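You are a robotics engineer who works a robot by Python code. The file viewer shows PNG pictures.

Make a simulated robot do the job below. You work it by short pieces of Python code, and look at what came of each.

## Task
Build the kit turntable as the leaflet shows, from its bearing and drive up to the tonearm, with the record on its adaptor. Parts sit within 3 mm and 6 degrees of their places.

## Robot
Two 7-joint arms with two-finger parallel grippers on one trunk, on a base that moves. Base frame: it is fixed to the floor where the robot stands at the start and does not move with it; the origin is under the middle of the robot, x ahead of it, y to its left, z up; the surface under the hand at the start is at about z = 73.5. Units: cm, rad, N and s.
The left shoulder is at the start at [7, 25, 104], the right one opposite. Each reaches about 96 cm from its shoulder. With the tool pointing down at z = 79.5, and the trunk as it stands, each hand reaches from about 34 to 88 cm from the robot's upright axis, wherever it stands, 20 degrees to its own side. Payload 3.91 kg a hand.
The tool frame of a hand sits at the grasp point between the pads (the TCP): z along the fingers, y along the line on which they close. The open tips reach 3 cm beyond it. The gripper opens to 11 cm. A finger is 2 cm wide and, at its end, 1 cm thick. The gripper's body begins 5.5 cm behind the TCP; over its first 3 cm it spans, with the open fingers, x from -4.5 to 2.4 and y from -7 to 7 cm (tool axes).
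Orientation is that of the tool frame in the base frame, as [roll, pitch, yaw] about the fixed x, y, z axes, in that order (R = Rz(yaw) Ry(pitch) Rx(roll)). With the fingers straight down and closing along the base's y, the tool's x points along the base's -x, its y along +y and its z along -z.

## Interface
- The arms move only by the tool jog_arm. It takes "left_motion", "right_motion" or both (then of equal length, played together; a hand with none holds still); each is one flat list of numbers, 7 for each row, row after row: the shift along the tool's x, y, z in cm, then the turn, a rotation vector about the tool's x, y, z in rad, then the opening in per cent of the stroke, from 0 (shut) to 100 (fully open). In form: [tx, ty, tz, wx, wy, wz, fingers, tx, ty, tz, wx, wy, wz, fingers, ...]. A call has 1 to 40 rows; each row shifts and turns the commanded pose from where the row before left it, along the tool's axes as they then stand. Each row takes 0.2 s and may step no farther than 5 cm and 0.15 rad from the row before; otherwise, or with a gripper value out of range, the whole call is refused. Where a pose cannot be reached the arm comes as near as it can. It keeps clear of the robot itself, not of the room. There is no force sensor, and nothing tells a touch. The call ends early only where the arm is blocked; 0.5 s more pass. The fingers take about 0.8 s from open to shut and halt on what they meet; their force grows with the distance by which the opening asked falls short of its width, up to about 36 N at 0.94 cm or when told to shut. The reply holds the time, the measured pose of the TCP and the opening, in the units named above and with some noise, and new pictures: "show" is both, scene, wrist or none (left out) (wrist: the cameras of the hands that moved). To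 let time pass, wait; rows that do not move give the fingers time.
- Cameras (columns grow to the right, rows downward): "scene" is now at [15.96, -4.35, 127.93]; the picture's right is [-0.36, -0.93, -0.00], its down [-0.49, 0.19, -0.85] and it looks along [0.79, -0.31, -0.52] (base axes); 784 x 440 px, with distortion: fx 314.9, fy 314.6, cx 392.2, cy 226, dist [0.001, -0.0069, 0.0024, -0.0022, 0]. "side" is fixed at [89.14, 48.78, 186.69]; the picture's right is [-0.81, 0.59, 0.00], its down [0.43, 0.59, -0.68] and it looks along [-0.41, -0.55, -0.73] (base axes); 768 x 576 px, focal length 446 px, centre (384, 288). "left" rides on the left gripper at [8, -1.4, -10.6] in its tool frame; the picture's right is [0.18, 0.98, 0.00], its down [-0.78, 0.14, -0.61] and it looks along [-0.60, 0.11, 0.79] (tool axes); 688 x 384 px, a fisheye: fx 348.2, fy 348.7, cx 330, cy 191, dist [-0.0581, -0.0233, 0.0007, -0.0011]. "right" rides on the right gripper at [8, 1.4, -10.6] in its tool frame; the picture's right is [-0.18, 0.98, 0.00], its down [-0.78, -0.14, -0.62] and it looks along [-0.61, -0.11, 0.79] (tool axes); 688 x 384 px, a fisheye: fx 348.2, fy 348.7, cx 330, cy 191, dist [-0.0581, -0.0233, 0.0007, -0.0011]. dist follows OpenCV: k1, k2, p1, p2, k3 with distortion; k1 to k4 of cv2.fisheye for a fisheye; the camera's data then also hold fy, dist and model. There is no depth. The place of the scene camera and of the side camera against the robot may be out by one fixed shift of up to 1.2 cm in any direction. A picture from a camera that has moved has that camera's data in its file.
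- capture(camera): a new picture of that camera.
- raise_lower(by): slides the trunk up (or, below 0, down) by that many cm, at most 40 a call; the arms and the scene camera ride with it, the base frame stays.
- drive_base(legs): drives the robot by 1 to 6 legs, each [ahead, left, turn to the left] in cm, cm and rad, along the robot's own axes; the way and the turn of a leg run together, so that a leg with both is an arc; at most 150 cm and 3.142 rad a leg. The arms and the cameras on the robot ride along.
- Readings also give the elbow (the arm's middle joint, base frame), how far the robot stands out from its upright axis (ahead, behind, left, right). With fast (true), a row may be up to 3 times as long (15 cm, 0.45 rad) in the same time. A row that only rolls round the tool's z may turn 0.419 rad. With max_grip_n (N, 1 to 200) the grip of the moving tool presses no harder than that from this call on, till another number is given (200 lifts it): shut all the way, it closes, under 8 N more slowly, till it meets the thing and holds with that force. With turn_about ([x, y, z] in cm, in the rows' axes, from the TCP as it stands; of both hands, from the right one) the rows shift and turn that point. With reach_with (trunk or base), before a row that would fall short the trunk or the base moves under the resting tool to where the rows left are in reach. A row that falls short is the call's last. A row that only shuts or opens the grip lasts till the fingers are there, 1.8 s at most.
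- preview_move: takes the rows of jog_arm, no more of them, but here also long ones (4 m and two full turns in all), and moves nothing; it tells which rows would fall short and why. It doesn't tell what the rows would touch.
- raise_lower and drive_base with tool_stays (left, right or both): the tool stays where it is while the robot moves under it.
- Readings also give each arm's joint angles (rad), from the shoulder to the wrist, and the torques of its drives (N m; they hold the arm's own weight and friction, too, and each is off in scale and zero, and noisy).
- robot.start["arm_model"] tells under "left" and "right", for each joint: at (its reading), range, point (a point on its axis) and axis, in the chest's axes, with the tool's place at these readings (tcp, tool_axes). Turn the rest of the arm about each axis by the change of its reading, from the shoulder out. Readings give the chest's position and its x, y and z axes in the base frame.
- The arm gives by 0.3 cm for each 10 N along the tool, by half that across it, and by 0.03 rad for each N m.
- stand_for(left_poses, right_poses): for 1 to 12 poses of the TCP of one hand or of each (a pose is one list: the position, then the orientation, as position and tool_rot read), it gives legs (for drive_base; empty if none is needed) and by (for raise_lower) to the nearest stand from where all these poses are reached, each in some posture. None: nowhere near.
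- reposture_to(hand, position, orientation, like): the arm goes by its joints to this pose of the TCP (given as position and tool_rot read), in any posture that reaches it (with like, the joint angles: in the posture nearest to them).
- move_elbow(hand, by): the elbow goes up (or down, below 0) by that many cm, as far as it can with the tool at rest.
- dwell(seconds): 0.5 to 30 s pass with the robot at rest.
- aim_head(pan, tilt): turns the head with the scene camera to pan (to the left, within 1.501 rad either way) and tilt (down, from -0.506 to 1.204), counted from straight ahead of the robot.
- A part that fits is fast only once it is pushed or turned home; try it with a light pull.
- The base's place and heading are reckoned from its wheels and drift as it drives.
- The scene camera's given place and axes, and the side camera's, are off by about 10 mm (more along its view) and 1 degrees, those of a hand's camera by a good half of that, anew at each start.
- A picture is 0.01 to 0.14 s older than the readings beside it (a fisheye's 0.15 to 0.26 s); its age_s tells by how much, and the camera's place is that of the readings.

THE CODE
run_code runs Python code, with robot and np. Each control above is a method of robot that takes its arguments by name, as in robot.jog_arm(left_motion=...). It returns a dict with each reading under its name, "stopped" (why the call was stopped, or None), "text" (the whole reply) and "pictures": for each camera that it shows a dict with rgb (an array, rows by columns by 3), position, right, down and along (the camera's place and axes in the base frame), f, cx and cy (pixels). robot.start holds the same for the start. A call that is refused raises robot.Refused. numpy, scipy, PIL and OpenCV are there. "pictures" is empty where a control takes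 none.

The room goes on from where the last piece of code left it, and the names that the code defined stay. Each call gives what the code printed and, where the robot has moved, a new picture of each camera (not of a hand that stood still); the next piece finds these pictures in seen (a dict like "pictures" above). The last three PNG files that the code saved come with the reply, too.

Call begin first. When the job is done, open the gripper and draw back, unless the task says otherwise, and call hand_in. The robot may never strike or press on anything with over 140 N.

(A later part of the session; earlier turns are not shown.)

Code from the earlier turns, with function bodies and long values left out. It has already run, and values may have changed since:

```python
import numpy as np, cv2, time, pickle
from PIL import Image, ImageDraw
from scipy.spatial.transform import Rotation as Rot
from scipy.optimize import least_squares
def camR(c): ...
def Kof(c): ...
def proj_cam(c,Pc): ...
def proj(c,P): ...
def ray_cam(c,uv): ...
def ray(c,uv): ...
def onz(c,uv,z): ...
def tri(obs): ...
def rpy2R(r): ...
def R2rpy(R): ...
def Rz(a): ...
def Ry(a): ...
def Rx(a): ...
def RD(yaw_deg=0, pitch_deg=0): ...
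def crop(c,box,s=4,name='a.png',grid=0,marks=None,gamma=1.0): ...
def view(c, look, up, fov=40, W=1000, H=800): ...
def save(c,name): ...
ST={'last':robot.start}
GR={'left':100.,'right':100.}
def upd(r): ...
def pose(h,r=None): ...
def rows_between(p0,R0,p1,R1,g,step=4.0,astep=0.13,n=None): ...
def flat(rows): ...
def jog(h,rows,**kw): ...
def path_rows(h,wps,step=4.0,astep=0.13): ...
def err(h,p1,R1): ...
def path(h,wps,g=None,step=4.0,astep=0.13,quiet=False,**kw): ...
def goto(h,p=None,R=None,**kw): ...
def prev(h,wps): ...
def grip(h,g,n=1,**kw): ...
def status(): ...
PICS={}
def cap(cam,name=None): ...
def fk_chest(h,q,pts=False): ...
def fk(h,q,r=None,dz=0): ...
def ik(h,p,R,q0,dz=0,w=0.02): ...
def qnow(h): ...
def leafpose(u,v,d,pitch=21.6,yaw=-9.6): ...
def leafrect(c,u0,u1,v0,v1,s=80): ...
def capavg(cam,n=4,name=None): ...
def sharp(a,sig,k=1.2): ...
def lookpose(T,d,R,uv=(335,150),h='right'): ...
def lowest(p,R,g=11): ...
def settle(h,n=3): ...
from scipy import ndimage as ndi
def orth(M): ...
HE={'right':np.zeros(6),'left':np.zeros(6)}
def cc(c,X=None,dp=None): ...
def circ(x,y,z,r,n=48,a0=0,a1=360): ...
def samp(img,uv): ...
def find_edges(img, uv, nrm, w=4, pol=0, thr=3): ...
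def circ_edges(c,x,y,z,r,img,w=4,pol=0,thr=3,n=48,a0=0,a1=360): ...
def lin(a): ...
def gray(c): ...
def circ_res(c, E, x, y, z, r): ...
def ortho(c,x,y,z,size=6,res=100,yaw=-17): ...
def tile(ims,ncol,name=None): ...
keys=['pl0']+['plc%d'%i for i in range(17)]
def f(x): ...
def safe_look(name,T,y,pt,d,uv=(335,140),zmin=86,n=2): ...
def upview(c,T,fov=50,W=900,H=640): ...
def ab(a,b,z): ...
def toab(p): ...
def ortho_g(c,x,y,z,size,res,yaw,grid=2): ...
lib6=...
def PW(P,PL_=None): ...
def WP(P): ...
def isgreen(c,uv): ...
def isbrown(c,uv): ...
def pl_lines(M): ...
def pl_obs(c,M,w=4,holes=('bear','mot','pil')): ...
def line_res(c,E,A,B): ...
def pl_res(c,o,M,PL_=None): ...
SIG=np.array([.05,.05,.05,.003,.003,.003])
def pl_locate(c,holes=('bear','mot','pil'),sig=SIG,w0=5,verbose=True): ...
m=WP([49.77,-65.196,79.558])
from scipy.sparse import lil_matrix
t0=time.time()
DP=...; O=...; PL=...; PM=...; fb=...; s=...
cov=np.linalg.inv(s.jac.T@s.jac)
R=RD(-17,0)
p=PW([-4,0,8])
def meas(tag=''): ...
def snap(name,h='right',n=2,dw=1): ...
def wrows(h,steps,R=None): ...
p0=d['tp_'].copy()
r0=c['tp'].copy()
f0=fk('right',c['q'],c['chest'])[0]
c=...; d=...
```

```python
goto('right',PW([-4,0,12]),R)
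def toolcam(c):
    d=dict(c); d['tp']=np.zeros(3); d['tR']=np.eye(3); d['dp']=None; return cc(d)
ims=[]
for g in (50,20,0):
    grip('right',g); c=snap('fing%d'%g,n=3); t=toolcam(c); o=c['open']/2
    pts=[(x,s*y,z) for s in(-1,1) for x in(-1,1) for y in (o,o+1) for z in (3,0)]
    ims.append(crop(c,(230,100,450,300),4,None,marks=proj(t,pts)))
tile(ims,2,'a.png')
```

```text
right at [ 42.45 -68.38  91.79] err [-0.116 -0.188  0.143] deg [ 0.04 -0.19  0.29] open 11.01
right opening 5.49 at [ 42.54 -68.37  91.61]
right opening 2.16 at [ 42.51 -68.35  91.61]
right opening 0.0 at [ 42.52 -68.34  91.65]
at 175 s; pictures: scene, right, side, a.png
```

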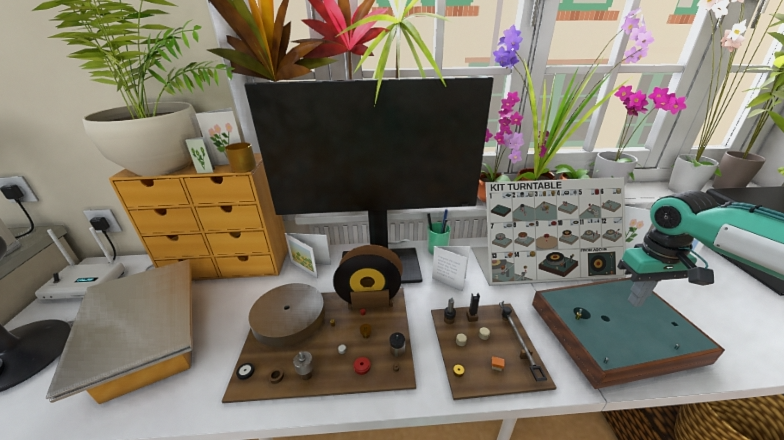

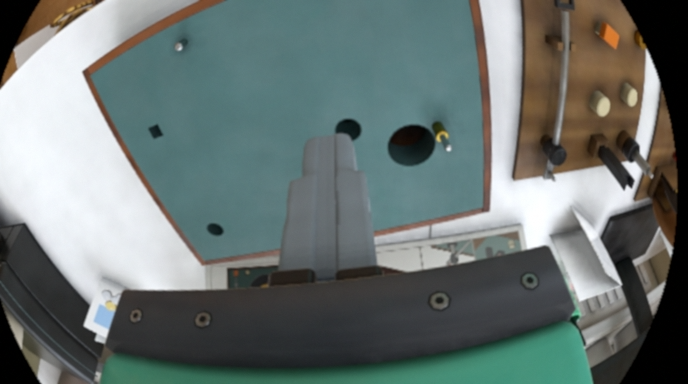

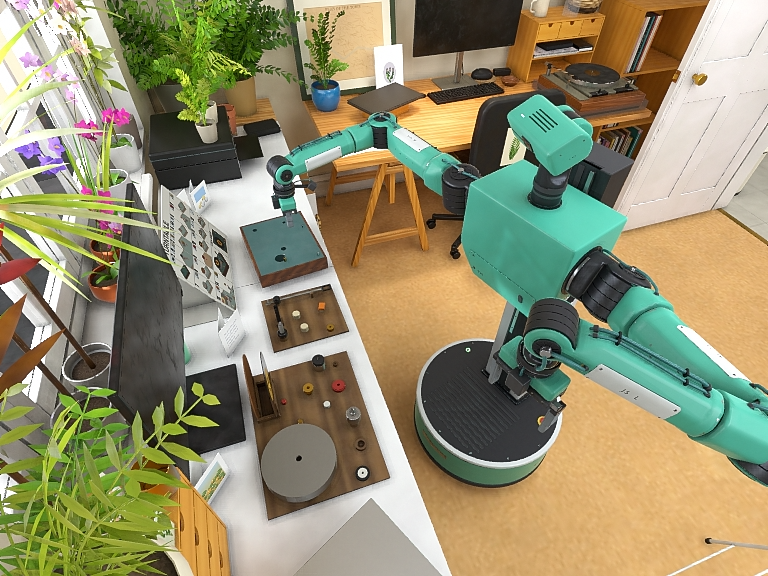

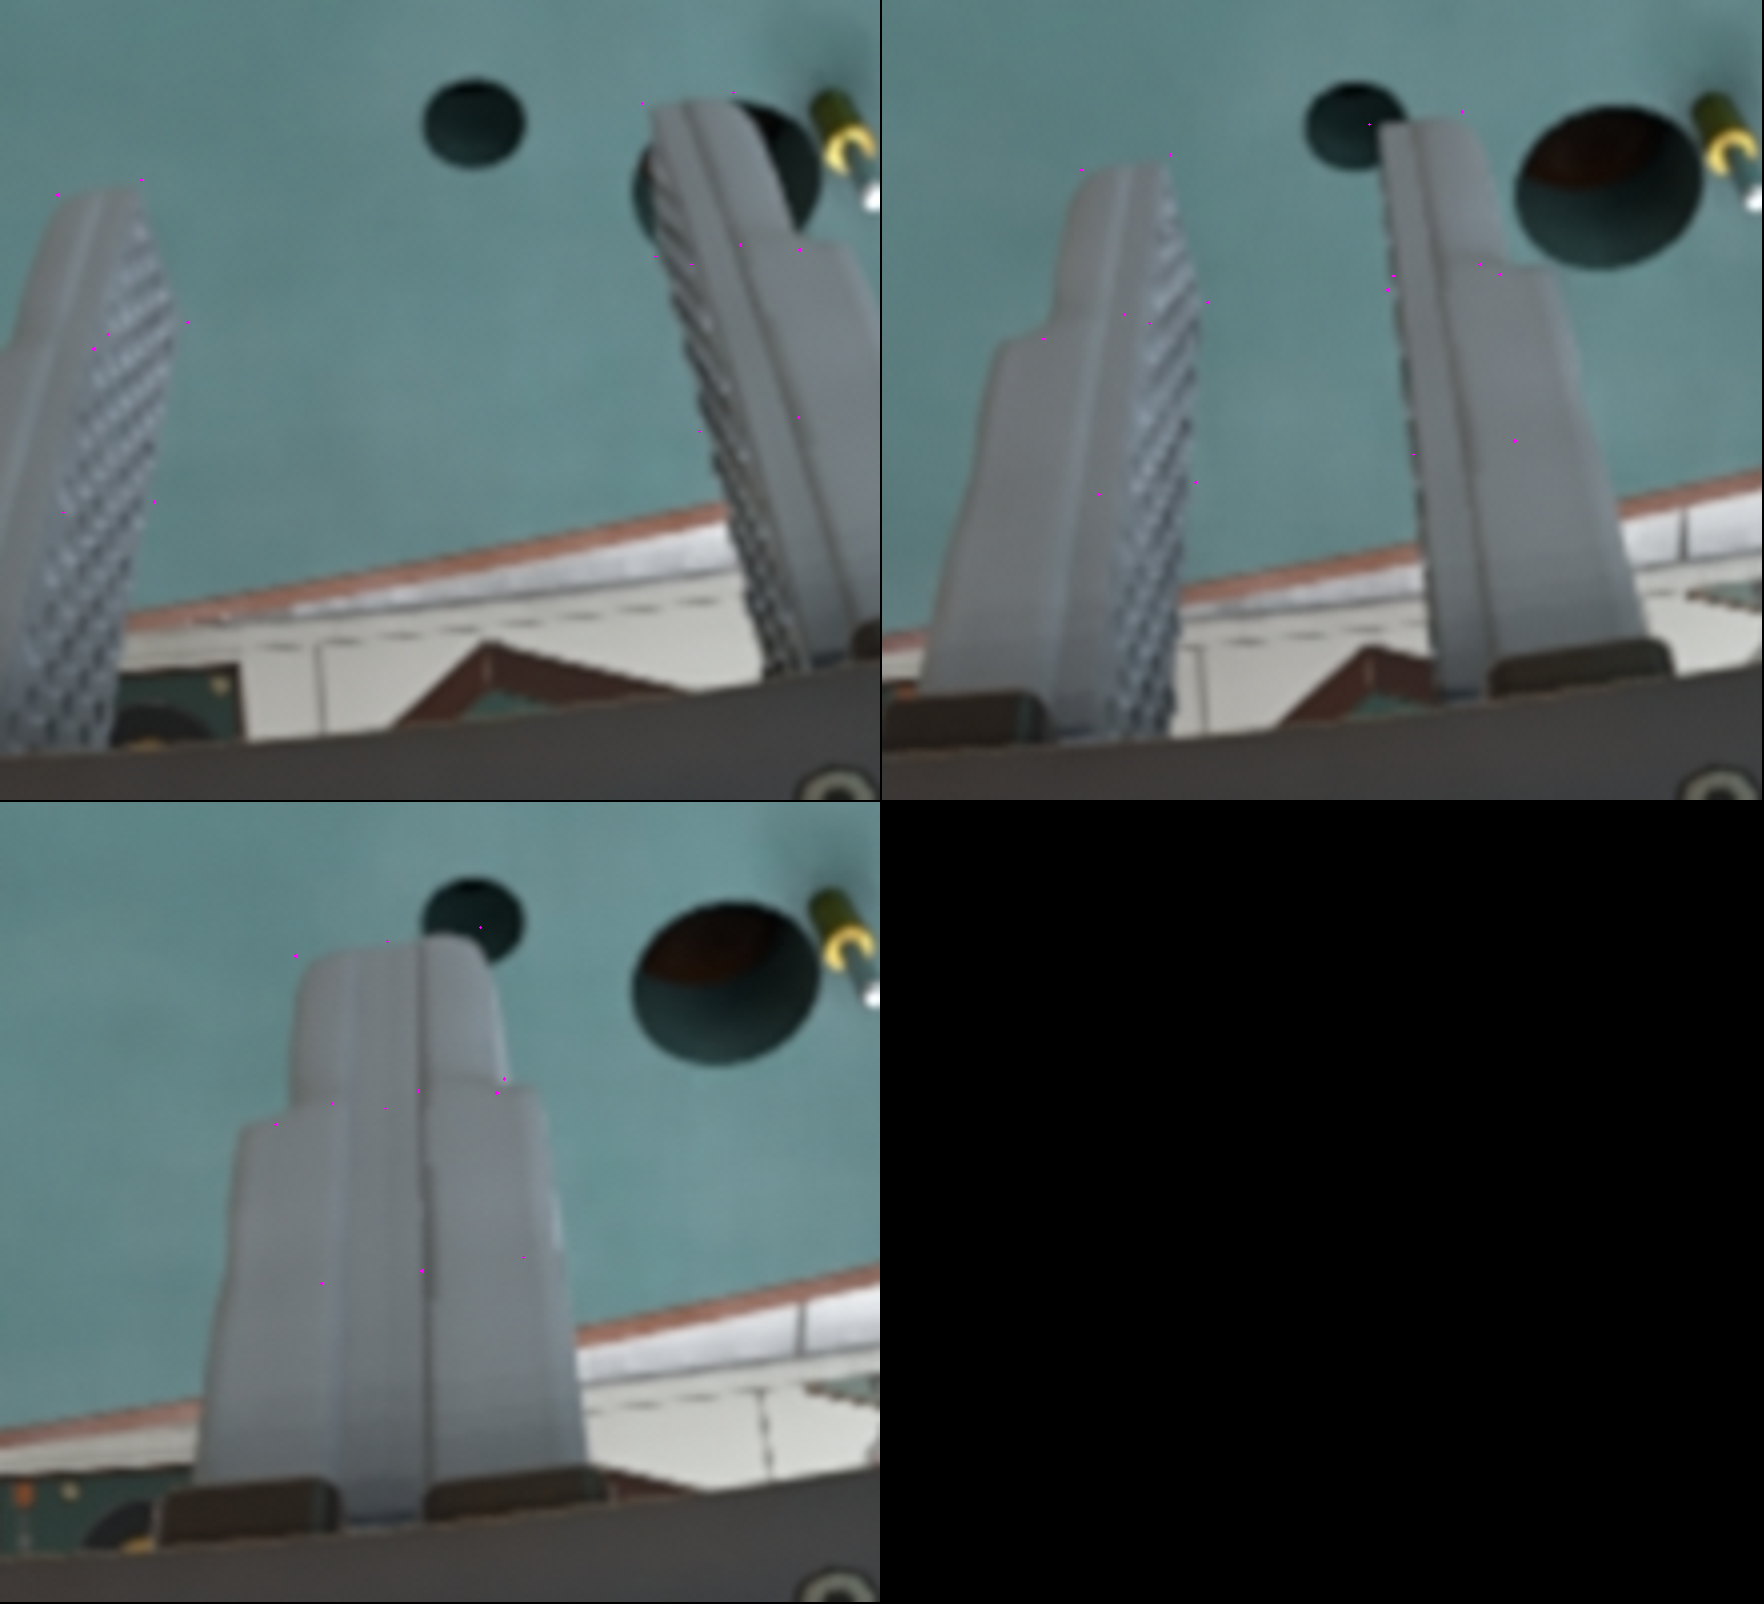

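```python
def stepw(h,steps,**kw):
    steps=np.atleast_2d(np.array(steps,float)); return jog(h,wrows(h,steps),**kw)
R=RD(-17,0)
goto('right',PW([-3,0,5]),R)
c,d=meas(); print(WP(d['tp_']))
stepw('right',[(0,0,(3.45-WP(d['tp_'])[2])/2)]*2)
cum=0
for i in range(8):
    c,d=meas(); z=WP(d['tp_']); print(round(cum,2),'cam',z,'read',WP(c['tp']),'fk',WP(fk('right',c['q'],c['chest'])[0]),ST['last']['right_joint torques'])
    if i==0: z0=z[2]
    if z[2]-(z0+cum)>0.2: break
    stepw('right',(0,0,-0.12)); cum-=0.12
stepw('right',[(0,0,2),(0,0,4),(0,0,4)])
```

```text
right at [ 43.58 -68.22  84.58] err [ 0.032  0.163 -0.067] deg [ 0.3   0.09 -0.22] open 0.0
[-2.924  0.149  4.952]
0 cam [-2.943  0.11   3.424] read [-3.035  0.037  3.483] fk [-3.213  0.241  3.894] [8.6, 6.77, 10.58, 0.27, -0.09, -0.26, 0.19]
-0.12 cam [-2.938  0.104  3.33 ] read [-2.945  0.095  3.273] fk [-3.174  0.204  3.81 ] [8.75, 6.81, 10.47, 0.28, -0.11, -0.26, 0.19]
-0.24 cam [-2.938  0.068  3.195] read [-2.946 -0.058  3.193] fk [-3.208  0.109  3.665] [8.59, 6.58, 10.54, 0.28, -0.09, -0.25, 0.19]
-0.36 cam [-2.923  0.106  3.07 ] read [-2.915  0.101  3.063] fk [-3.256  0.188  3.454] [8.65, 7.03, 10.48, 0.34, -0.11, -0.25, 0.18]
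-0.48 cam [-2.925  0.08   3.041] read [-2.911  0.132  2.963] fk [-3.217  0.215  3.484] [7.45, 6.32, 9.47, 0.43, -0.08, -0.27, 0.19]
-0.6 cam [-2.925  0.089  3.04 ] read [-2.913  0.142  2.963] fk [-3.099  0.279  3.528] [7.22, 5.27, 9.36, 0.87, 0.14, -0.18, 0.19]
at 183 s; pictures: scene, right, side
```

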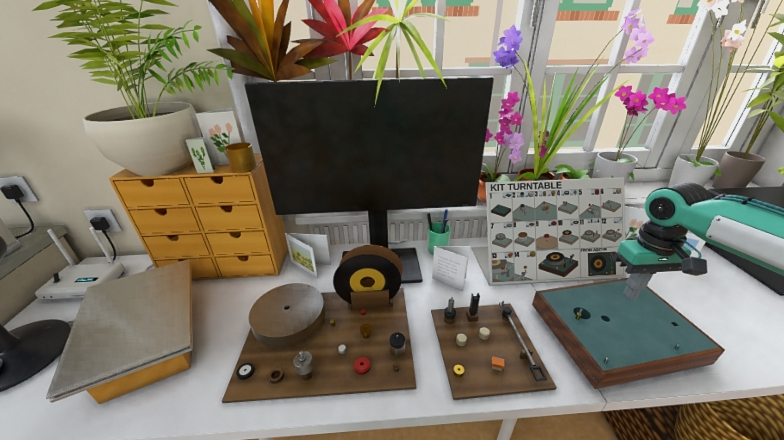

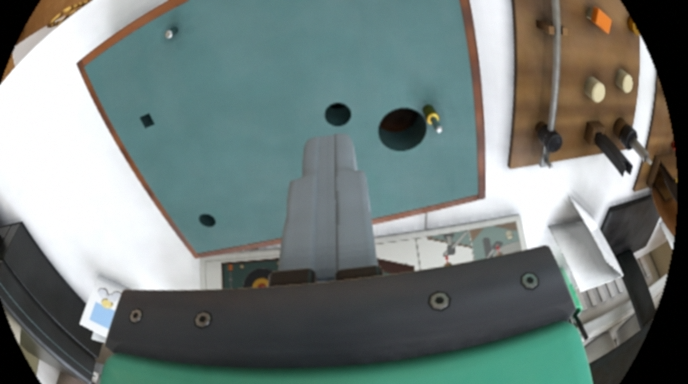

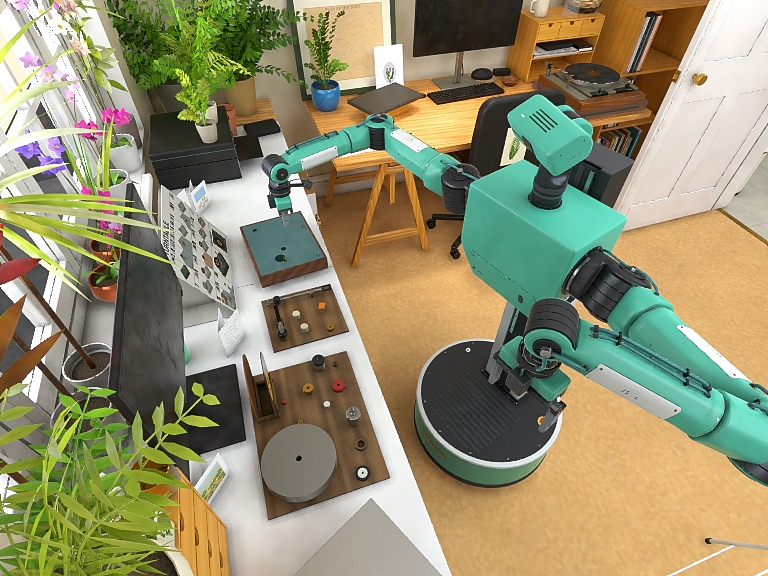

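```python
GR['right']=100
path('right',[((46,-50,94),RD(-17,0)),((52,-28,92),RD(-17,0))])
safe_look('u0',(58,-22,77),-17,-10,19,zmin=84)
safe_look('u1',(61,-18,76),40,0,21,zmin=84)
safe_look('u2',(61,-16,76),-17,0,20,zmin=84)
safe_look('u3',(67,-13,75),-17,15,22,zmin=84)
safe_look('u4',(62,-13,75),-75,0,22,zmin=85)
safe_look('u5',(59,-2,79),-75,0,20,zmin=86)
safe_look('u6',(61,5,77),-17,-10,21,zmin=86)
safe_look('u7',(61,5,77),45,0,21,zmin=86)
tile([PICS['u%d'%i]['rgb'][:300,100:600] for i in range(8)],3,'a.png')
```

```text
right at [ 52.   -28.05  91.89] err [ 0.   -0.05 -0.11] deg [-0.25  0.08  0.06] open 10.99
u0 [ 56.35 -21.13  87.3 ] [-0.11  0.07  0.01] [ 1.353  0.771 -1.47   1.74   1.574 -1.593  1.258]
u1 [ 57.31 -20.41  87.14] [-0.2  -0.03 -0.01] [ 1.398  0.766 -1.532  1.81   1.426 -1.522  0.349]
u2 [ 57.3  -14.47  87.24] [ 0.19 -0.1   0.09] [ 1.349  0.637 -1.477  1.78   1.393 -1.573  1.428]
u3 [58.11 -9.49 87.26] [-0.12  0.12  0.08] [ 1.384  0.529 -1.553  1.85   1.126 -1.553  1.632]
u4 [61.21 -7.75 88.26] [ 0.03 -0.14 -0.06] [ 1.314  0.436 -1.377  1.587  1.335 -1.656  2.428]
u5 [58.38  1.59 89.3 ] [ 0.   -0.09  0.02] [ 1.326  0.255 -1.384  1.56   1.326 -1.682  2.58 ]
u6 [58.85  6.32 89.17] [-0.02  0.19 -0.01] [ 1.342  0.129 -1.382  1.347  1.489 -1.681  1.499]
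u7 [57.26  2.07 89.05] [-0.07  0.03  0.04] [ 1.388  0.26  -1.475  1.587  1.393 -1.62   0.52 ]
at 205 s; pictures: scene, right, side, a.png
```

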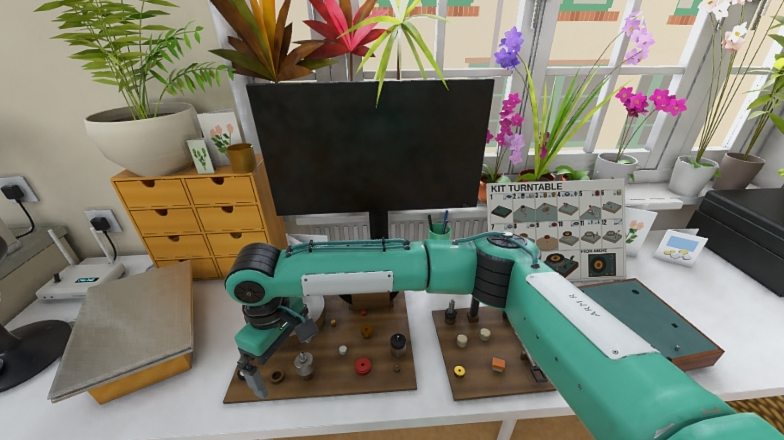

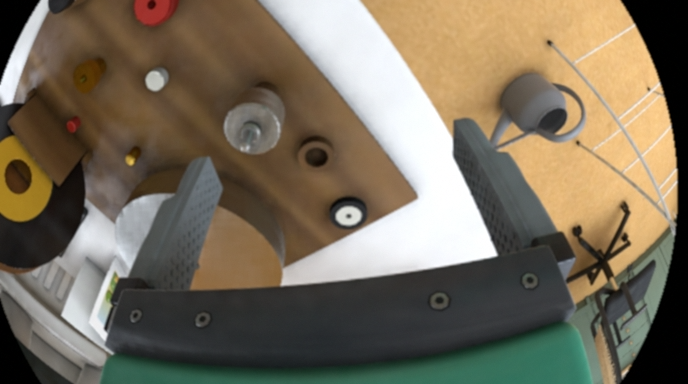

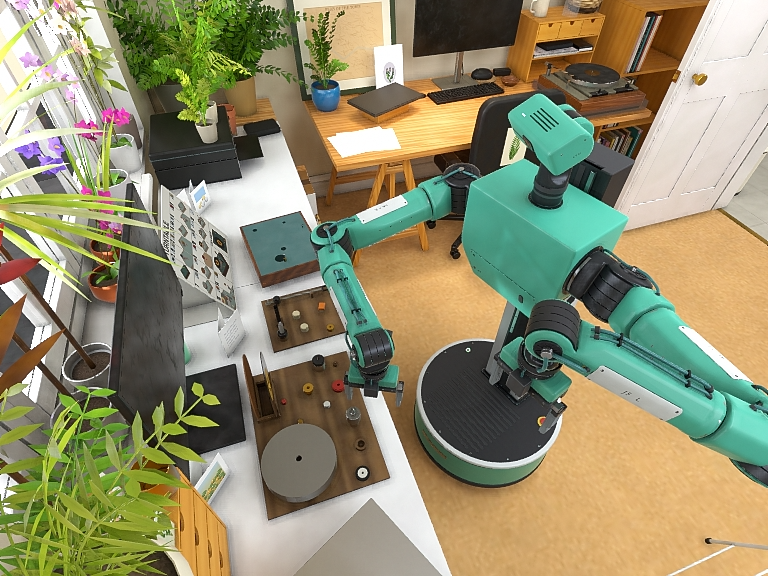

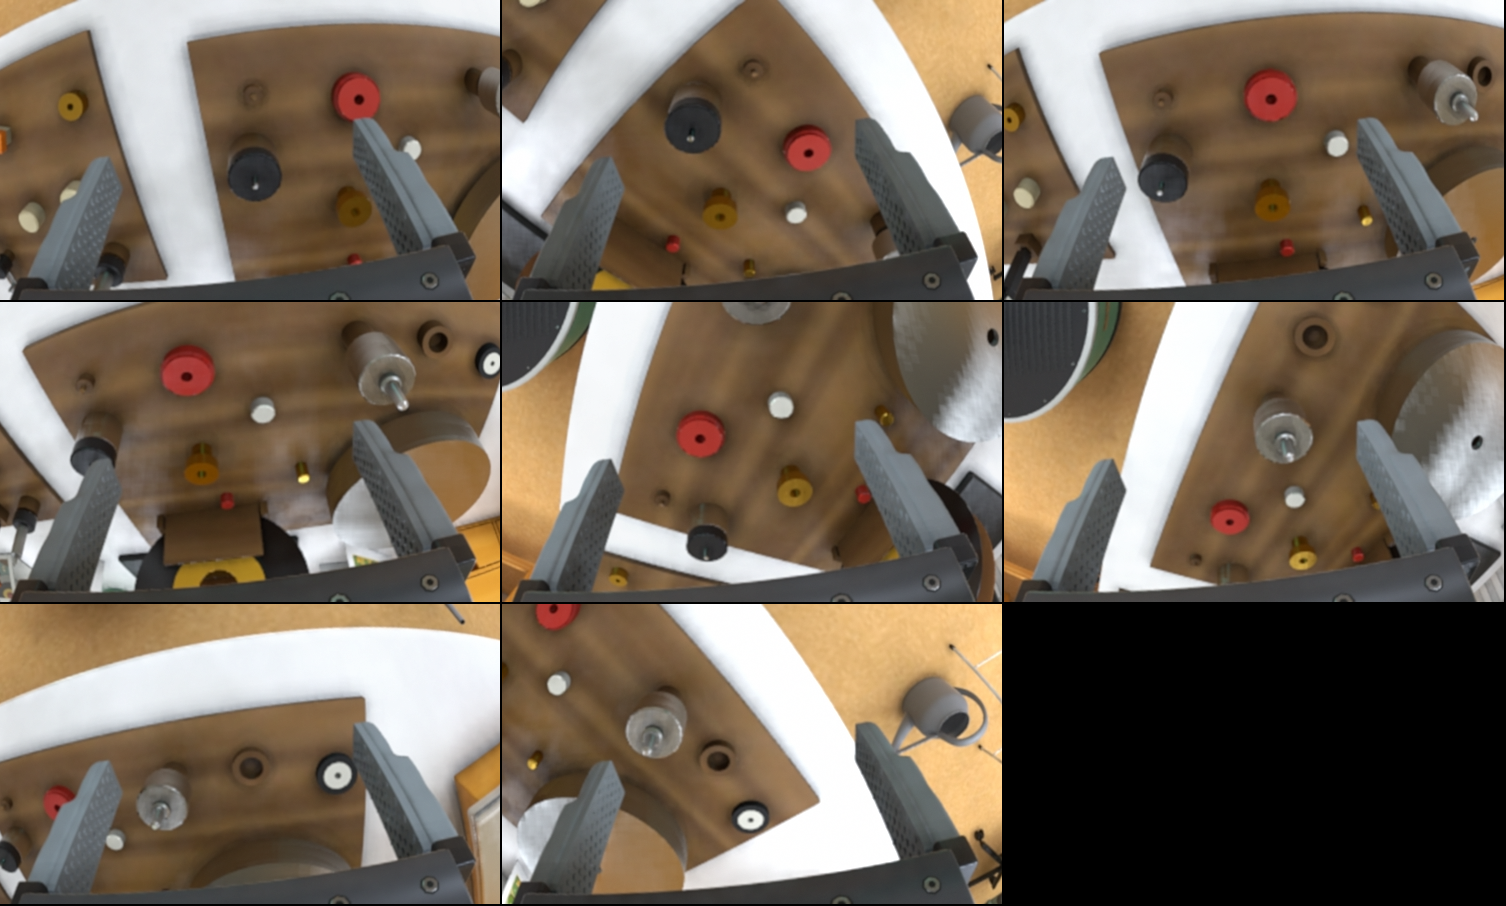

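```python
raw={0:dict(motor=(254,175),adap=(358,99),pad=(411,148),bush=(354,211)),
1:dict(motor=(692,126),adap=(808,153),pad=(796,213),bush=(720,211),cap=(673,245),pul=(750,271)),
2:dict(motor=(1163,181),adap=(1271,99),pad=(1338,145),bush=(1273,208),cap=(1287,249),pul=(1366,220),spin=(1473,117)),
3:dict(adap=(187,376),pad=(263,411),bush=(202,474),cap=(227,503),pul=(304,479),spin=(403,406),idler=(492,363)),
4:dict(adap=(700,438),pad=(781,406),bush=(795,492),cap=(864,496),pul=(886,417),motor=(707,543),plat=(993,337)),
5:dict(adap=(1229,519),pad=(1294,498),bush=(1302,560),cap=(1358,556),spin=(1290,454),plat=(1477,442)),
6:dict(idler=(338,775),spin=(157,825),pad=(114,841)),
7:dict(idler=(751,819),spin=(648,749),pad=(557,685),pul=(533,764))}
ob={}
for i,d_ in raw.items():
    for n,(X,Y) in d_.items(): ob.setdefault(n,[]).append((cc(PICS['u%d'%i]),(X-502*(i%3)+100,Y-302*(i//3))))
ob['plat'].append((cc(PICS['t1d']),(365.5,191)))
P0={}
for n in ob: P0[n],e=tri(ob[n]); print(n,P0[n],e)
def elev(c,P,z0,z1,w=6,res=70,grid=1,gamma=1):
    P=np.array(P,float); d=P-c['position']; d[2]=0; d/=np.linalg.norm(d); e=np.array([d[1],-d[0],0])
    s=(np.arange(int(w*res))+.5)/res-w/2; z=z1-(np.arange(int((z1-z0)*res))+.5)/res
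    Q=np.array([P[0],P[1],0])+s[None,:,None]*e+z[:,None,None]*np.array([0,0,1.])
    uv=proj(c,Q.reshape(-1,3)).reshape(len(z),len(s),2).astype(np.float32)
    a=cv2.remap(c['rgb'],uv[...,0],uv[...,1],cv2.INTER_CUBIC); a=(255*(a/255.)**gamma).astype(np.uint8)
    im=Image.fromarray(a); dr=ImageDraw.Draw(im)
    for zz in np.arange(np.ceil(z0/grid)*grid,z1,grid):
        dr.text((1,(z1-zz)*res-5),'%g'%zz,fill=(0,255,255))
        for ss in np.arange(-int(w/2/grid),int(w/2/grid)+1)*grid:
            X=(ss+w/2)*res; Y=(z1-zz)*res; dr.ellipse([X-1,Y-1,X+1,Y+1],fill=(0,255,255))
    return im
l1,l2=cc(PICS['low1']),cc(PICS['low2'])
tile([elev(l2,P0[n],73.5,80.5,5.5,gamma=.8) for n in('motor','pad','bush','pul','adap')]+[elev(l1,P0['idler'],73.5,80.5,5.5,gamma=.8)],3,'a.png')
tile([elev(l1,P0['spin'],73.5,83.5,7),elev(cc(PICS['t1d']),P0['spin'],73.5,85.5,7)],2,'b.png')
```

```text
motor [ 60.339 -21.609  77.924] [1.0, 1.8, 3.6, 1.2]
adap [ 59.291 -12.687  75.313] [0.8, 0.8, 2.5, 1.1, 1.0, 1.9]
pad [64.953 -9.556 75.143] [1.5, 1.9, 2.3, 0.3, 0.7, 0.1, 0.8, 1.6]
bush [ 66.955 -16.059  76.896] [0.8, 5.5, 3.0, 2.3, 0.8, 0.4]
cap [ 74.147 -17.291  75.162] [2.0, 0.7, 0.4, 0.6, 0.4]
pul [73.433 -9.118 75.642] [2.6, 2.7, 2.4, 1.2, 1.7]
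spin [62.029 -0.879 81.826] [2.8, 2.3, 1.0, 0.5, 4.1]
idler [67.558 11.534 75.067] [0.7, 0.3, 1.0]
plat [78.984  0.861 79.024] [0.4, 0.2, 0.2]
at 205 s; pictures: a.png, b.png
```

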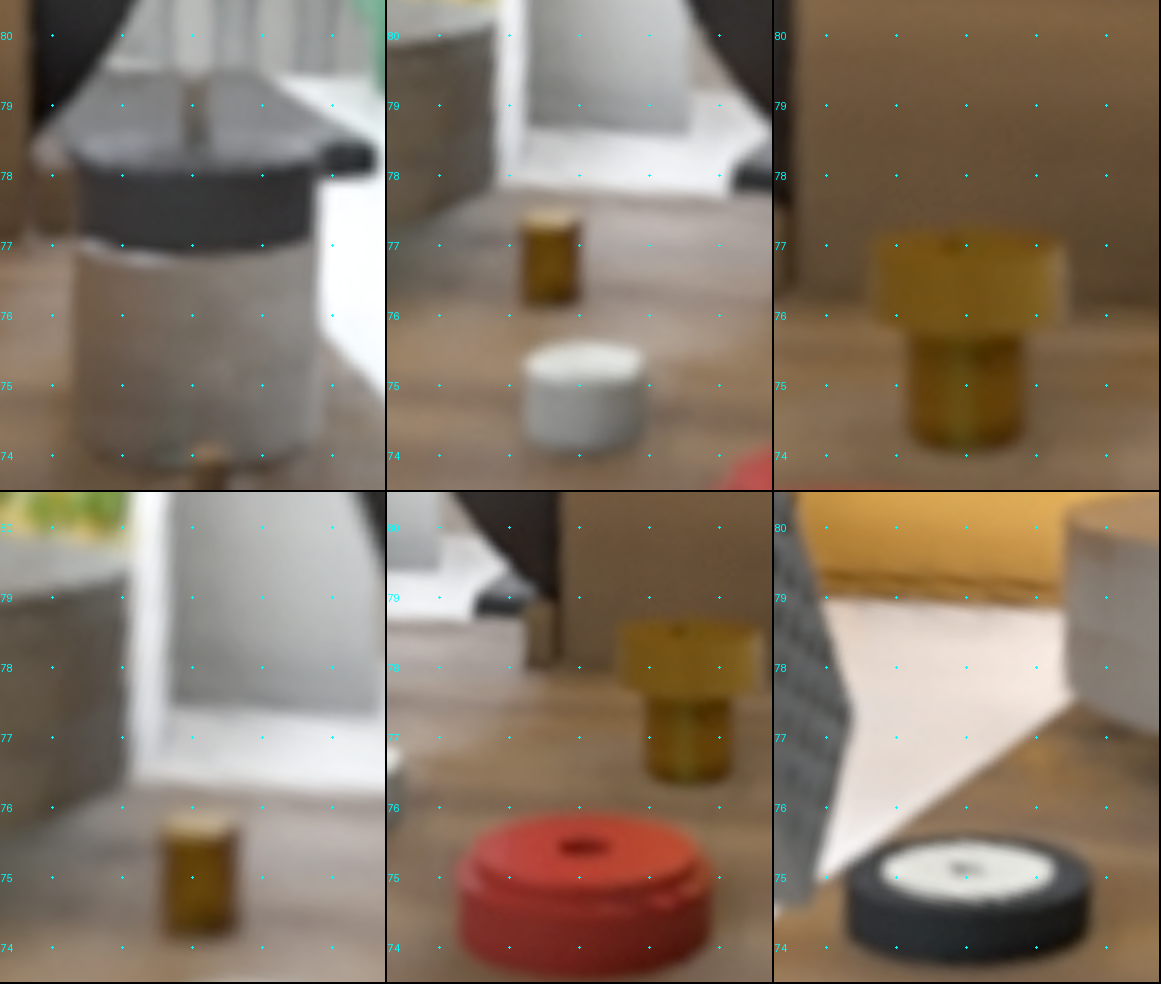

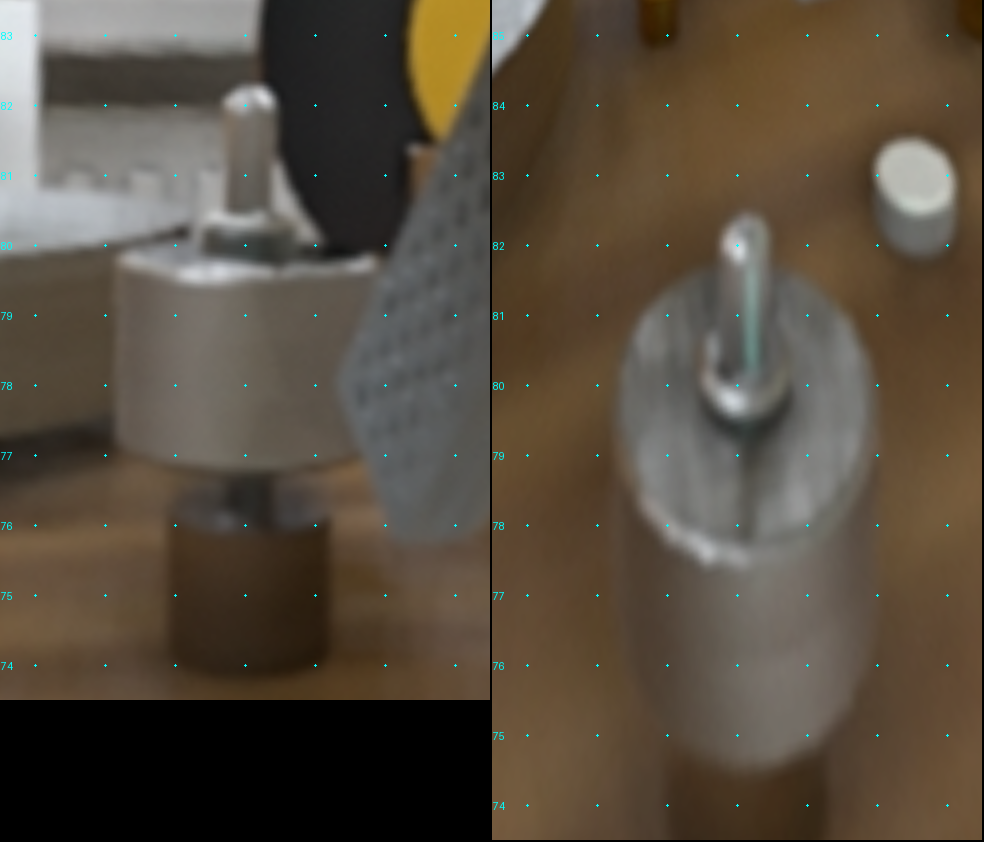

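```python
lib7=r'''
from scipy.sparse import lil_matrix
from scipy.optimize._numdiff import approx_derivative, group_columns
# a turned part: zs (levels, from 0), rs (radius of each section), fl: flat circles (level index, radius)
def basis(ax):
    ax=np.array(ax,float); ax/=np.linalg.norm(ax); e1=np.array([1.,0,0])-ax*ax[0]; e1/=np.linalg.norm(e1); return e1,np.cross(ax,e1),ax
def part_samples(m,dens=14):
    S=[]; zs,rs=m['zs'],m['rs']; skip=m.get('skip',())
    for i,r in enumerate(rs):
        n=max(10,min(64,int(2*np.pi*r*dens/2)))
        for lv in (i,i+1):
            if (i,lv-i) in skip: continue
            if lv==i and i>0 and abs(rs[i-1]-r)<0.12: continue
            S+=[(0,i,lv,a) for a in np.linspace(0,2*np.pi,n,endpoint=False)]
        if (i,2) not in skip:
            k=max(2,int((zs[i+1]-zs[i])*5)); S+=[(1,i,sg,t) for sg in(-1,1) for t in (np.arange(k)+.5)/k]
    for j,(lv,r) in enumerate(m.get('fl',())):
        n=max(10,min(64,int(2*np.pi*r*dens/2))); S+=[(2,j,lv,a) for a in np.linspace(0,2*np.pi,n,endpoint=False)]
    return np.array(S)
def part_pts(m,S,B,ax,C):
    e1,e2,e3=basis(ax); zs=np.array(m['zs']); rs=np.array(m['rs']); fr=np.array([f[1] for f in m.get('fl',())]+[0])
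    k=S[:,0].astype(int); i=S[:,1].astype(int); lv=S[:,2].astype(int); t=S[:,3]
    r=np.where(k==2,fr[np.minimum(i,len(fr)-1)],rs[np.minimum(i,len(rs)-1)])
    ii=np.minimum(i,len(rs)-1)
    z=np.where(k==1,zs[ii]+t*(zs[ii+1]-zs[ii]),zs[np.clip(lv,0,len(zs)-1)])
    d=C-B; cx,cy=d@e1,d@e2; D=np.hypot(cx,cy)
    a=np.where(k==1,np.arctan2(cy,cx)+lv*np.arccos(np.clip(r/D,-1,1)),t)
    rad=np.cos(a)[:,None]*e1+np.sin(a)[:,None]*e2
    P=B+rad*r[:,None]+z[:,None]*e3
    T=np.where((k==1)[:,None],e3,np.cross(e3,rad))
    return P,T
def hid_cyl(P,C,B,ax,z0,z1,r):
    e1,e2,e3=basis(ax); M=np.array([e1,e2,e3]).T; p=(P-B)@M; c=(C-B)@M; d=c-p
    A=d[:,0]**2+d[:,1]**2+1e-12; b=p[:,0]*d[:,0]+p[:,1]*d[:,1]; q=p[:,0]**2+p[:,1]**2-r*r; disc=b*b-A*q
    sq=np.sqrt(np.maximum(disc,0)); t0=(-b-sq)/A; t1=(-b+sq)/A
    ta=(z0-p[:,2])/d[:,2]; tb=(z1-p[:,2])/d[:,2]
    lo=np.maximum(np.maximum(t0,np.minimum(ta,tb)),0); hi=np.minimum(np.minimum(t1,np.maximum(ta,tb)),1)
    return (disc>0)&(hi>lo)
def hid_box(p,c,lo,hi):
    d=c-p; d=np.where(np.abs(d)<1e-9,1e-9,d); ta=(np.array(lo)-p)/d; tb=(np.array(hi)-p)/d
    return np.minimum(np.maximum(ta,tb).min(1),1)>np.maximum(np.minimum(ta,tb).max(1),0)
def hid_hand(c,P,mg=0.12):
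    if 'tp_' not in c: return np.zeros(len(P),bool)
    p=(P-c['tp_'])@c['tR_']; C=(c['position']-c['tp_'])@c['tR_']; o=c['open']/2+0.1
    h=hid_box(p,C,(-4.8,-6.8,-9),(2.1,6.8,-5.2))
    for s in(-1,1):
        for th,zt in((1.0,3),(1.6,1.0)):
            y=sorted((s*(o-mg*.6),s*(o+th+mg))); h|=hid_box(p,C,(-1-mg,y[0],-6),(1+mg,y[1],zt+mg))
    return h
def part_vis(c,m,P,B,ax,occ=()):
    C=c['position']; h=hid_hand(c,P)
    for i,r in enumerate(m['rs']): h|=hid_cyl(P,C,B,ax,m['zs'][i]+.012,m['zs'][i+1]-.012,r-.012)
    for (B2,ax2,z0,z1,r) in occ: h|=hid_cyl(P,C,B2,ax2,z0,z1,r)
    v=P-C; h|=(v@c['along'])<0.55*np.linalg.norm(v,axis=1)
    return ~h
def part_obs(c,m,B,ax=(0,0,1),w=3,occ=(),thr=2.0):
    S=part_samples(m); P,T=part_pts(m,S,B,ax,c['position']); v=part_vis(c,m,P,B,ax,occ)
    S,P,T=S[v],P[v],T[v]
    if len(S)<5: return None
    uv=proj(c,P); t=proj(c,P+T*.02)-uv; L=np.linalg.norm(t,axis=1); nr=np.c_[t[:,1],-t[:,0]]/L[:,None]
    E,ok,b=find_edges(c['rgb'].astype(float),uv,nr,w,0,thr)
    if ok.sum()<5: return None
    return S[ok],E[ok],nr[ok],np.clip(b[ok]/8,0.25,1)
def part_res(c,m,o,B,ax=(0,0,1)):
    S,E,nr,wt=o; P,T=part_pts(m,S,B,ax,c['position']); return ((proj(c,P)-E)*nr).sum(1)*wt
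def part_draw(c,m,B,ax=(0,0,1),s=6,pad=8,occ=(),extra=None,gamma=0.8,o=None):
    S=part_samples(m,22); P,T=part_pts(m,S,B,ax,c['position']); uv=proj(c,P); v=part_vis(c,m,P,B,ax,occ)
    lo=np.floor(uv.min(0)-pad); hi=np.ceil(uv.max(0)+pad); mk=uv[v]
    if extra is not None: mk=np.vstack([mk,extra])
    return crop(c,(lo[0],lo[1],hi[0],hi[1]),s,None,marks=mk if len(mk) else None,gamma=gamma)
def ba(fun,x0,blocks,nfev=10,**kw):
    # blocks: list of (row count, column indices)
    n=sum(b[0] for b in blocks); J=lil_matrix((n,len(x0))); a=0
    for m_,cols in blocks:
        for cidx in cols: J[a:a+m_,cidx]=1
        a+=m_
    Js=J.tocsr(); gr=group_columns(Js)
    x=x0.copy()
    for it in range(nfev):
        r=fun(x); Jm=approx_derivative(fun,x,method='2-point',abs_step=1e-6,sparsity=(Js,gr),f0=r); w=1/(1+(r/1.5)**2)
        if 'nprior' in kw: w[-kw['nprior']:]=1
        Hh=(Jm.T@Jm.multiply(w[:,None])).toarray(); dx=-np.linalg.solve(Hh+1e-6*np.eye(len(x)),Jm.T@(w*r)); x=x+dx
        if np.abs(dx).max()<1e-3: break
    return x,fun(x),Hh
def fit_parts(names,vkeys,ws=(4,2.5,2),zbase=None,freepose=True,sz=0.08,sr=0.05):
    # joint fit of places, sizes and view poses
    for w in ws:
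        O=[]
        for k in vkeys:
            c=cc(PICS[k])
            for n in names:
                m=PARTS[n]; occ=[(PARTS[j]['B'],(0,0,1),PARTS[j]['zs'][i],PARTS[j]['zs'][i+1]+.1,r+.1) for j in names if j!=n for i,r in enumerate(PARTS[j]['rs'])]
                o=part_obs(c,m,m['B'],w=w,occ=occ)
                if o is not None: O.append((k,n,o))
        idx={}; x0=[]; sg=[]
        for n in names:
            m=PARTS[n]; v=list(m['B'])+list(m['zs'][1:])+list(m['rs'])+[f[1] for f in m.get('fl',())]
            idx[n]=np.arange(len(x0),len(x0)+len(v)); x0+=v; sg+=[1,1,1]+[sz]*len(m['rs'])+[sr]*(len(v)-3-len(m['rs']))
        for k in vkeys:
            idx[k]=np.arange(len(x0),len(x0)+6); x0+=list(PICS[k].get('dp',np.zeros(6))); sg+=list(np.array([.07,.07,.07,.0015,.0015,.0015])*(1 if freepose else 1e-3))
        x0=np.array(x0); xp=x0.copy(); sg=np.array(sg)
        for k in vkeys:
            if freepose: xp[idx[k]]=0
        def un(x,n):
            v=x[idx[n]]; m=dict(PARTS[n]); k=len(m['rs']); m['B']=v[:3]; m['zs']=[0]+list(v[3:3+k]); m['rs']=list(v[3+k:3+2*k]); m['fl']=[(f[0],r) for f,r in zip(m.get('fl',()),v[3+2*k:])]; return m
        zi=[idx[n][2] for n in names if PARTS[n].get('ontray',True)]
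        def fun(x):
            ms={n:un(x,n) for n in names}; cs={k:cc(PICS[k],dp=x[idx[k]]) for k in vkeys}
            return np.concatenate([part_res(cs[k],ms[n],o,ms[n]['B'])/0.35 for k,n,o in O]+[(x[zi[1:]]-x[zi[0]])/0.01,(x-xp)/sg])
        blocks=[(len(o[0]),list(idx[k])+list(idx[n])) for k,n,o in O]+[(1,[zi[0],j]) for j in zi[1:]]+[(1,[j]) for j in range(len(x0))]
        x,r,Hh=ba(fun,x0,blocks,5,nprior=len(x0)+len(zi)-1)
        for n in names: PARTS[n]=un(x,n)
        for k in vkeys: PICS[k]['dp']=x[idx[k]]
    print('med px',np.median(np.abs(r[:-len(x0)]))*.35)
    for n in names:
        m=PARTS[n]; print(n,m['B'],'zs',np.round(m['zs'],3),'rs',np.round(m['rs'],3),'fl',[round(float(f[1]),3) for f in m['fl']])
'''
open('/workdir/lib7.py','w').write(lib7); exec(lib7)
def mk(n,zs,rs,fl=(),skip=(),z=74.25,**kw): return dict(B=np.array([P0[n][0],P0[n][1],z]),zs=list(zs),rs=list(rs),fl=list(fl),skip=skip,**kw)
PARTS={'motor':mk('motor',[0,2.95,3.95,5.05],[1.76,1.68,.17]),
'pad':mk('pad',[0,1.0],[.85]),
'bush':mk('bush',[0,1.6,2.75],[.85,1.4],[(2,.4)]),
'pul':mk('pul',[0,1.42],[.55]),
'cap':mk('cap',[0,1.0],[.5]),
'adap':mk('adap',[0,.9,1.15],[1.83,1.65],[(2,.42)]),
'idler':mk('idler',[0,.8],[1.75],[(1,1.25),(1,.27)]),
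'spin':mk('spin',[0,2.95,5.5,6.0,7.85],[.35,1.95,.68,.36],skip=((0,0),(0,1),(0,2),(3,0)))}
PARTS['motor']['B'][:2]=[60.5,-21.65]
VK=['u%d'%i for i in range(8)]+['t1a','t1b','t1c','t1d','low1','low2']
t0=time.time(); fit_parts(list(PARTS),VK,ws=(5,4,3,2.5,2)); print(time.time()-t0)
for k in VK: print(k,PICS[k]['dp'][:3],np.degrees(PICS[k]['dp'][3:]).round(2))
tile([part_draw(cc(PICS[k]),PARTS[n],PARTS[n]['B'],s=5) for n,k in [('motor','u0'),('motor','low2'),('motor','t1a'),('spin','u5'),('spin','low1'),('bush','u4'),('bush','low2'),('pad','u2'),('pul','u3'),('cap','u3'),('adap','u2'),('adap','low2'),('idler','u6'),('idler','low1')]],5,'a.png')
```

```text
med px 0.21598690748515512
motor [ 60.291 -21.599  74.3  ] zs [0.    3.02  4.109 5.185] rs [1.739 1.749 0.167] fl []
pad [64.985 -9.622 74.384] zs [0.    0.956] rs [0.871] fl []
bush [ 66.971 -16.036  74.309] zs [0.    1.747 2.733] rs [0.841 1.38 ] fl [0.388]
pul [73.395 -9.202 74.264] zs [0.   1.54] rs [0.551] fl []
cap [ 74.143 -17.331  74.303] zs [0.    1.044] rs [0.643] fl []
adap [ 59.273 -12.713  74.2  ] zs [0.    1.298 1.295] rs [1.623 1.615] fl [0.366]
idler [67.614 11.461 74.302] zs [0.    0.742] rs [1.794] fl [1.236, 0.245]
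spin [61.87  -0.955 74.3  ] zs [0.    2.992 5.514 5.949 7.723] rs [0.35  1.883 0.648 0.328] fl []
22.584960460662842
u0 [ 0.046 -0.05   0.039] [-0.02  0.08 -0.06]
u1 [ 0.127 -0.    -0.009] [ 0.02 -0.02 -0.05]
u2 [-0.11   0.061 -0.016] [ 0.01  0.01 -0.02]
u3 [-0.021  0.014 -0.004] [-0.08  0.01 -0.07]
u4 [ 0.056 -0.019 -0.072] [-0.13  0.04 -0.1 ]
u5 [-0.034 -0.019 -0.009] [-0.05 -0.08  0.04]
u6 [ 0.008 -0.006 -0.017] [-0.02 -0.08  0.04]
u7 [ 0.018 -0.124  0.023] [-0.1   0.01  0.06]
t1a [0.059 0.015 0.041] [ 0.01  0.03 -0.08]
t1b [ 0.02   0.031 -0.084] [-0.03  0.02  0.05]
t1c [-0.039  0.098  0.021] [0.03 0.01 0.04]
t1d [-0.115  0.046 -0.002] [-0.02 -0.11 -0.04]
low1 [-0.057 -0.075  0.037] [-0.02  0.19  0.06]
low2 [0.042 0.029 0.052] [-0.05  0.04  0.01]
at 205 s; pictures: a.png
```

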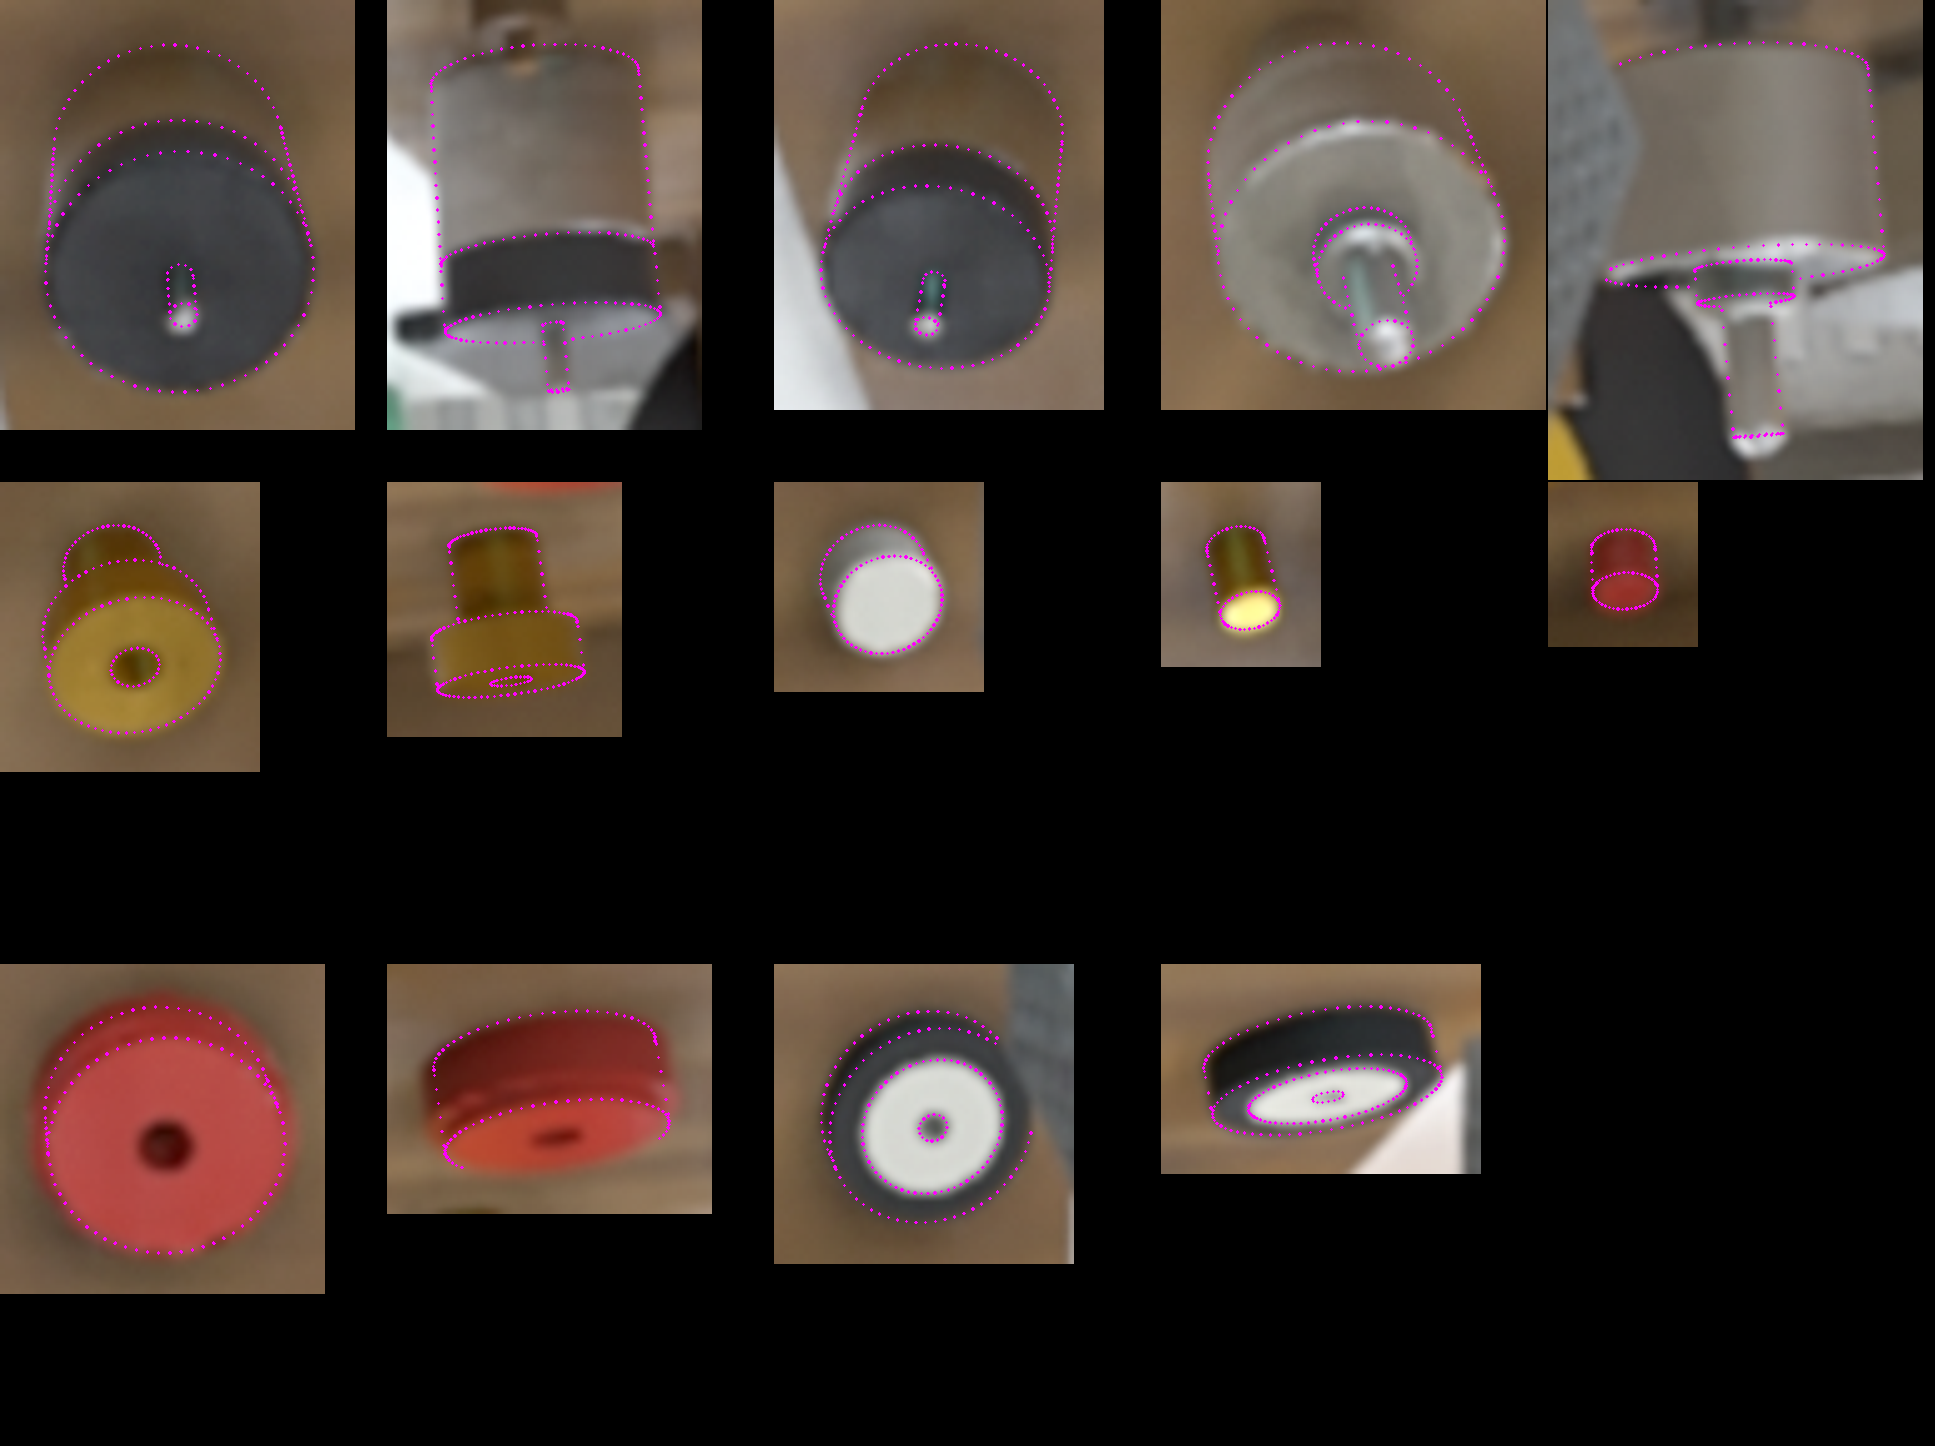

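```python
PARTS['adap'].update(zs=[0,.9,1.2],rs=[1.83,1.62],skip=((1,0),)); PARTS['adap']['B'][2]=74.3
fit_parts(list(PARTS),VK,ws=(1.75,1.75))
def brightspot(c,P,r=7):
    uv=proj(c,P)[0]; x0,y0=int(uv[0])-r,int(uv[1])-r
    if x0<0 or y0<0 or y0>250 or x0>650: return None
    g=ndi.gaussian_filter(c['rgb'].astype(float).min(2),1.2)[y0:y0+2*r+1,x0:x0+2*r+1]; j=np.unravel_index(np.argmax(g),g.shape)
    return (x0+j[1],y0+j[0])
tip,e=tri([(cc(PICS['pl0']),(432,156)),(cc(PICS['plc7']),proj(cc(PICS['plc7']),np.array([46.511,-72.946,79.558])+Rz(np.radians(-10))@[1.25,12.2,0])[0]),(cc(PICS['plc11']),proj(cc(PICS['plc11']),np.array([46.511,-72.946,79.558])+Rz(np.radians(-10))@[4.3,13.5,0])[0])]); print(WP(tip),e)
k1=PW([-9.95,8.65,0]); k2=PW([-9.9,-8.85,0])
tile([elev(cc(PICS[k]),tip,79,85,4) for k in('plc0','plc1','plc2','plc5','plc11')]+[elev(cc(PICS[k]),P,79,83,4) for k,P in(('plc2',k1),('plc5',k1),('plc11',k1),('plc0',k2),('plc1',k2))],5,'a.png')
```

```text
med px 0.17150922083712586
motor [ 60.285 -21.585  74.328] zs [0.    2.999 4.084 5.16 ] rs [1.74  1.749 0.17 ] fl []
pad [64.978 -9.616 74.396] zs [0.    0.953] rs [0.871] fl []
bush [ 66.961 -16.025  74.326] zs [0.    1.74  2.727] rs [0.842 1.38 ] fl [0.388]
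pul [73.379 -9.194 74.288] zs [0.    1.529] rs [0.552] fl []
cap [ 74.123 -17.313  74.326] zs [0.    1.039] rs [0.643] fl []
adap [ 59.265 -12.716  74.301] zs [0.    0.812 1.191] rs [1.831 1.613] fl [0.366]
idler [67.61  11.464 74.321] zs [0.   0.74] rs [1.794] fl [1.237, 0.244]
spin [61.873 -0.955 74.328] zs [0.    2.965 5.487 5.926 7.69 ] rs [0.35  1.884 0.651 0.329] fl []
[1.262 6.455 3.001] [0.3, 0.1, 0.2]
at 205 s; pictures: a.png
```

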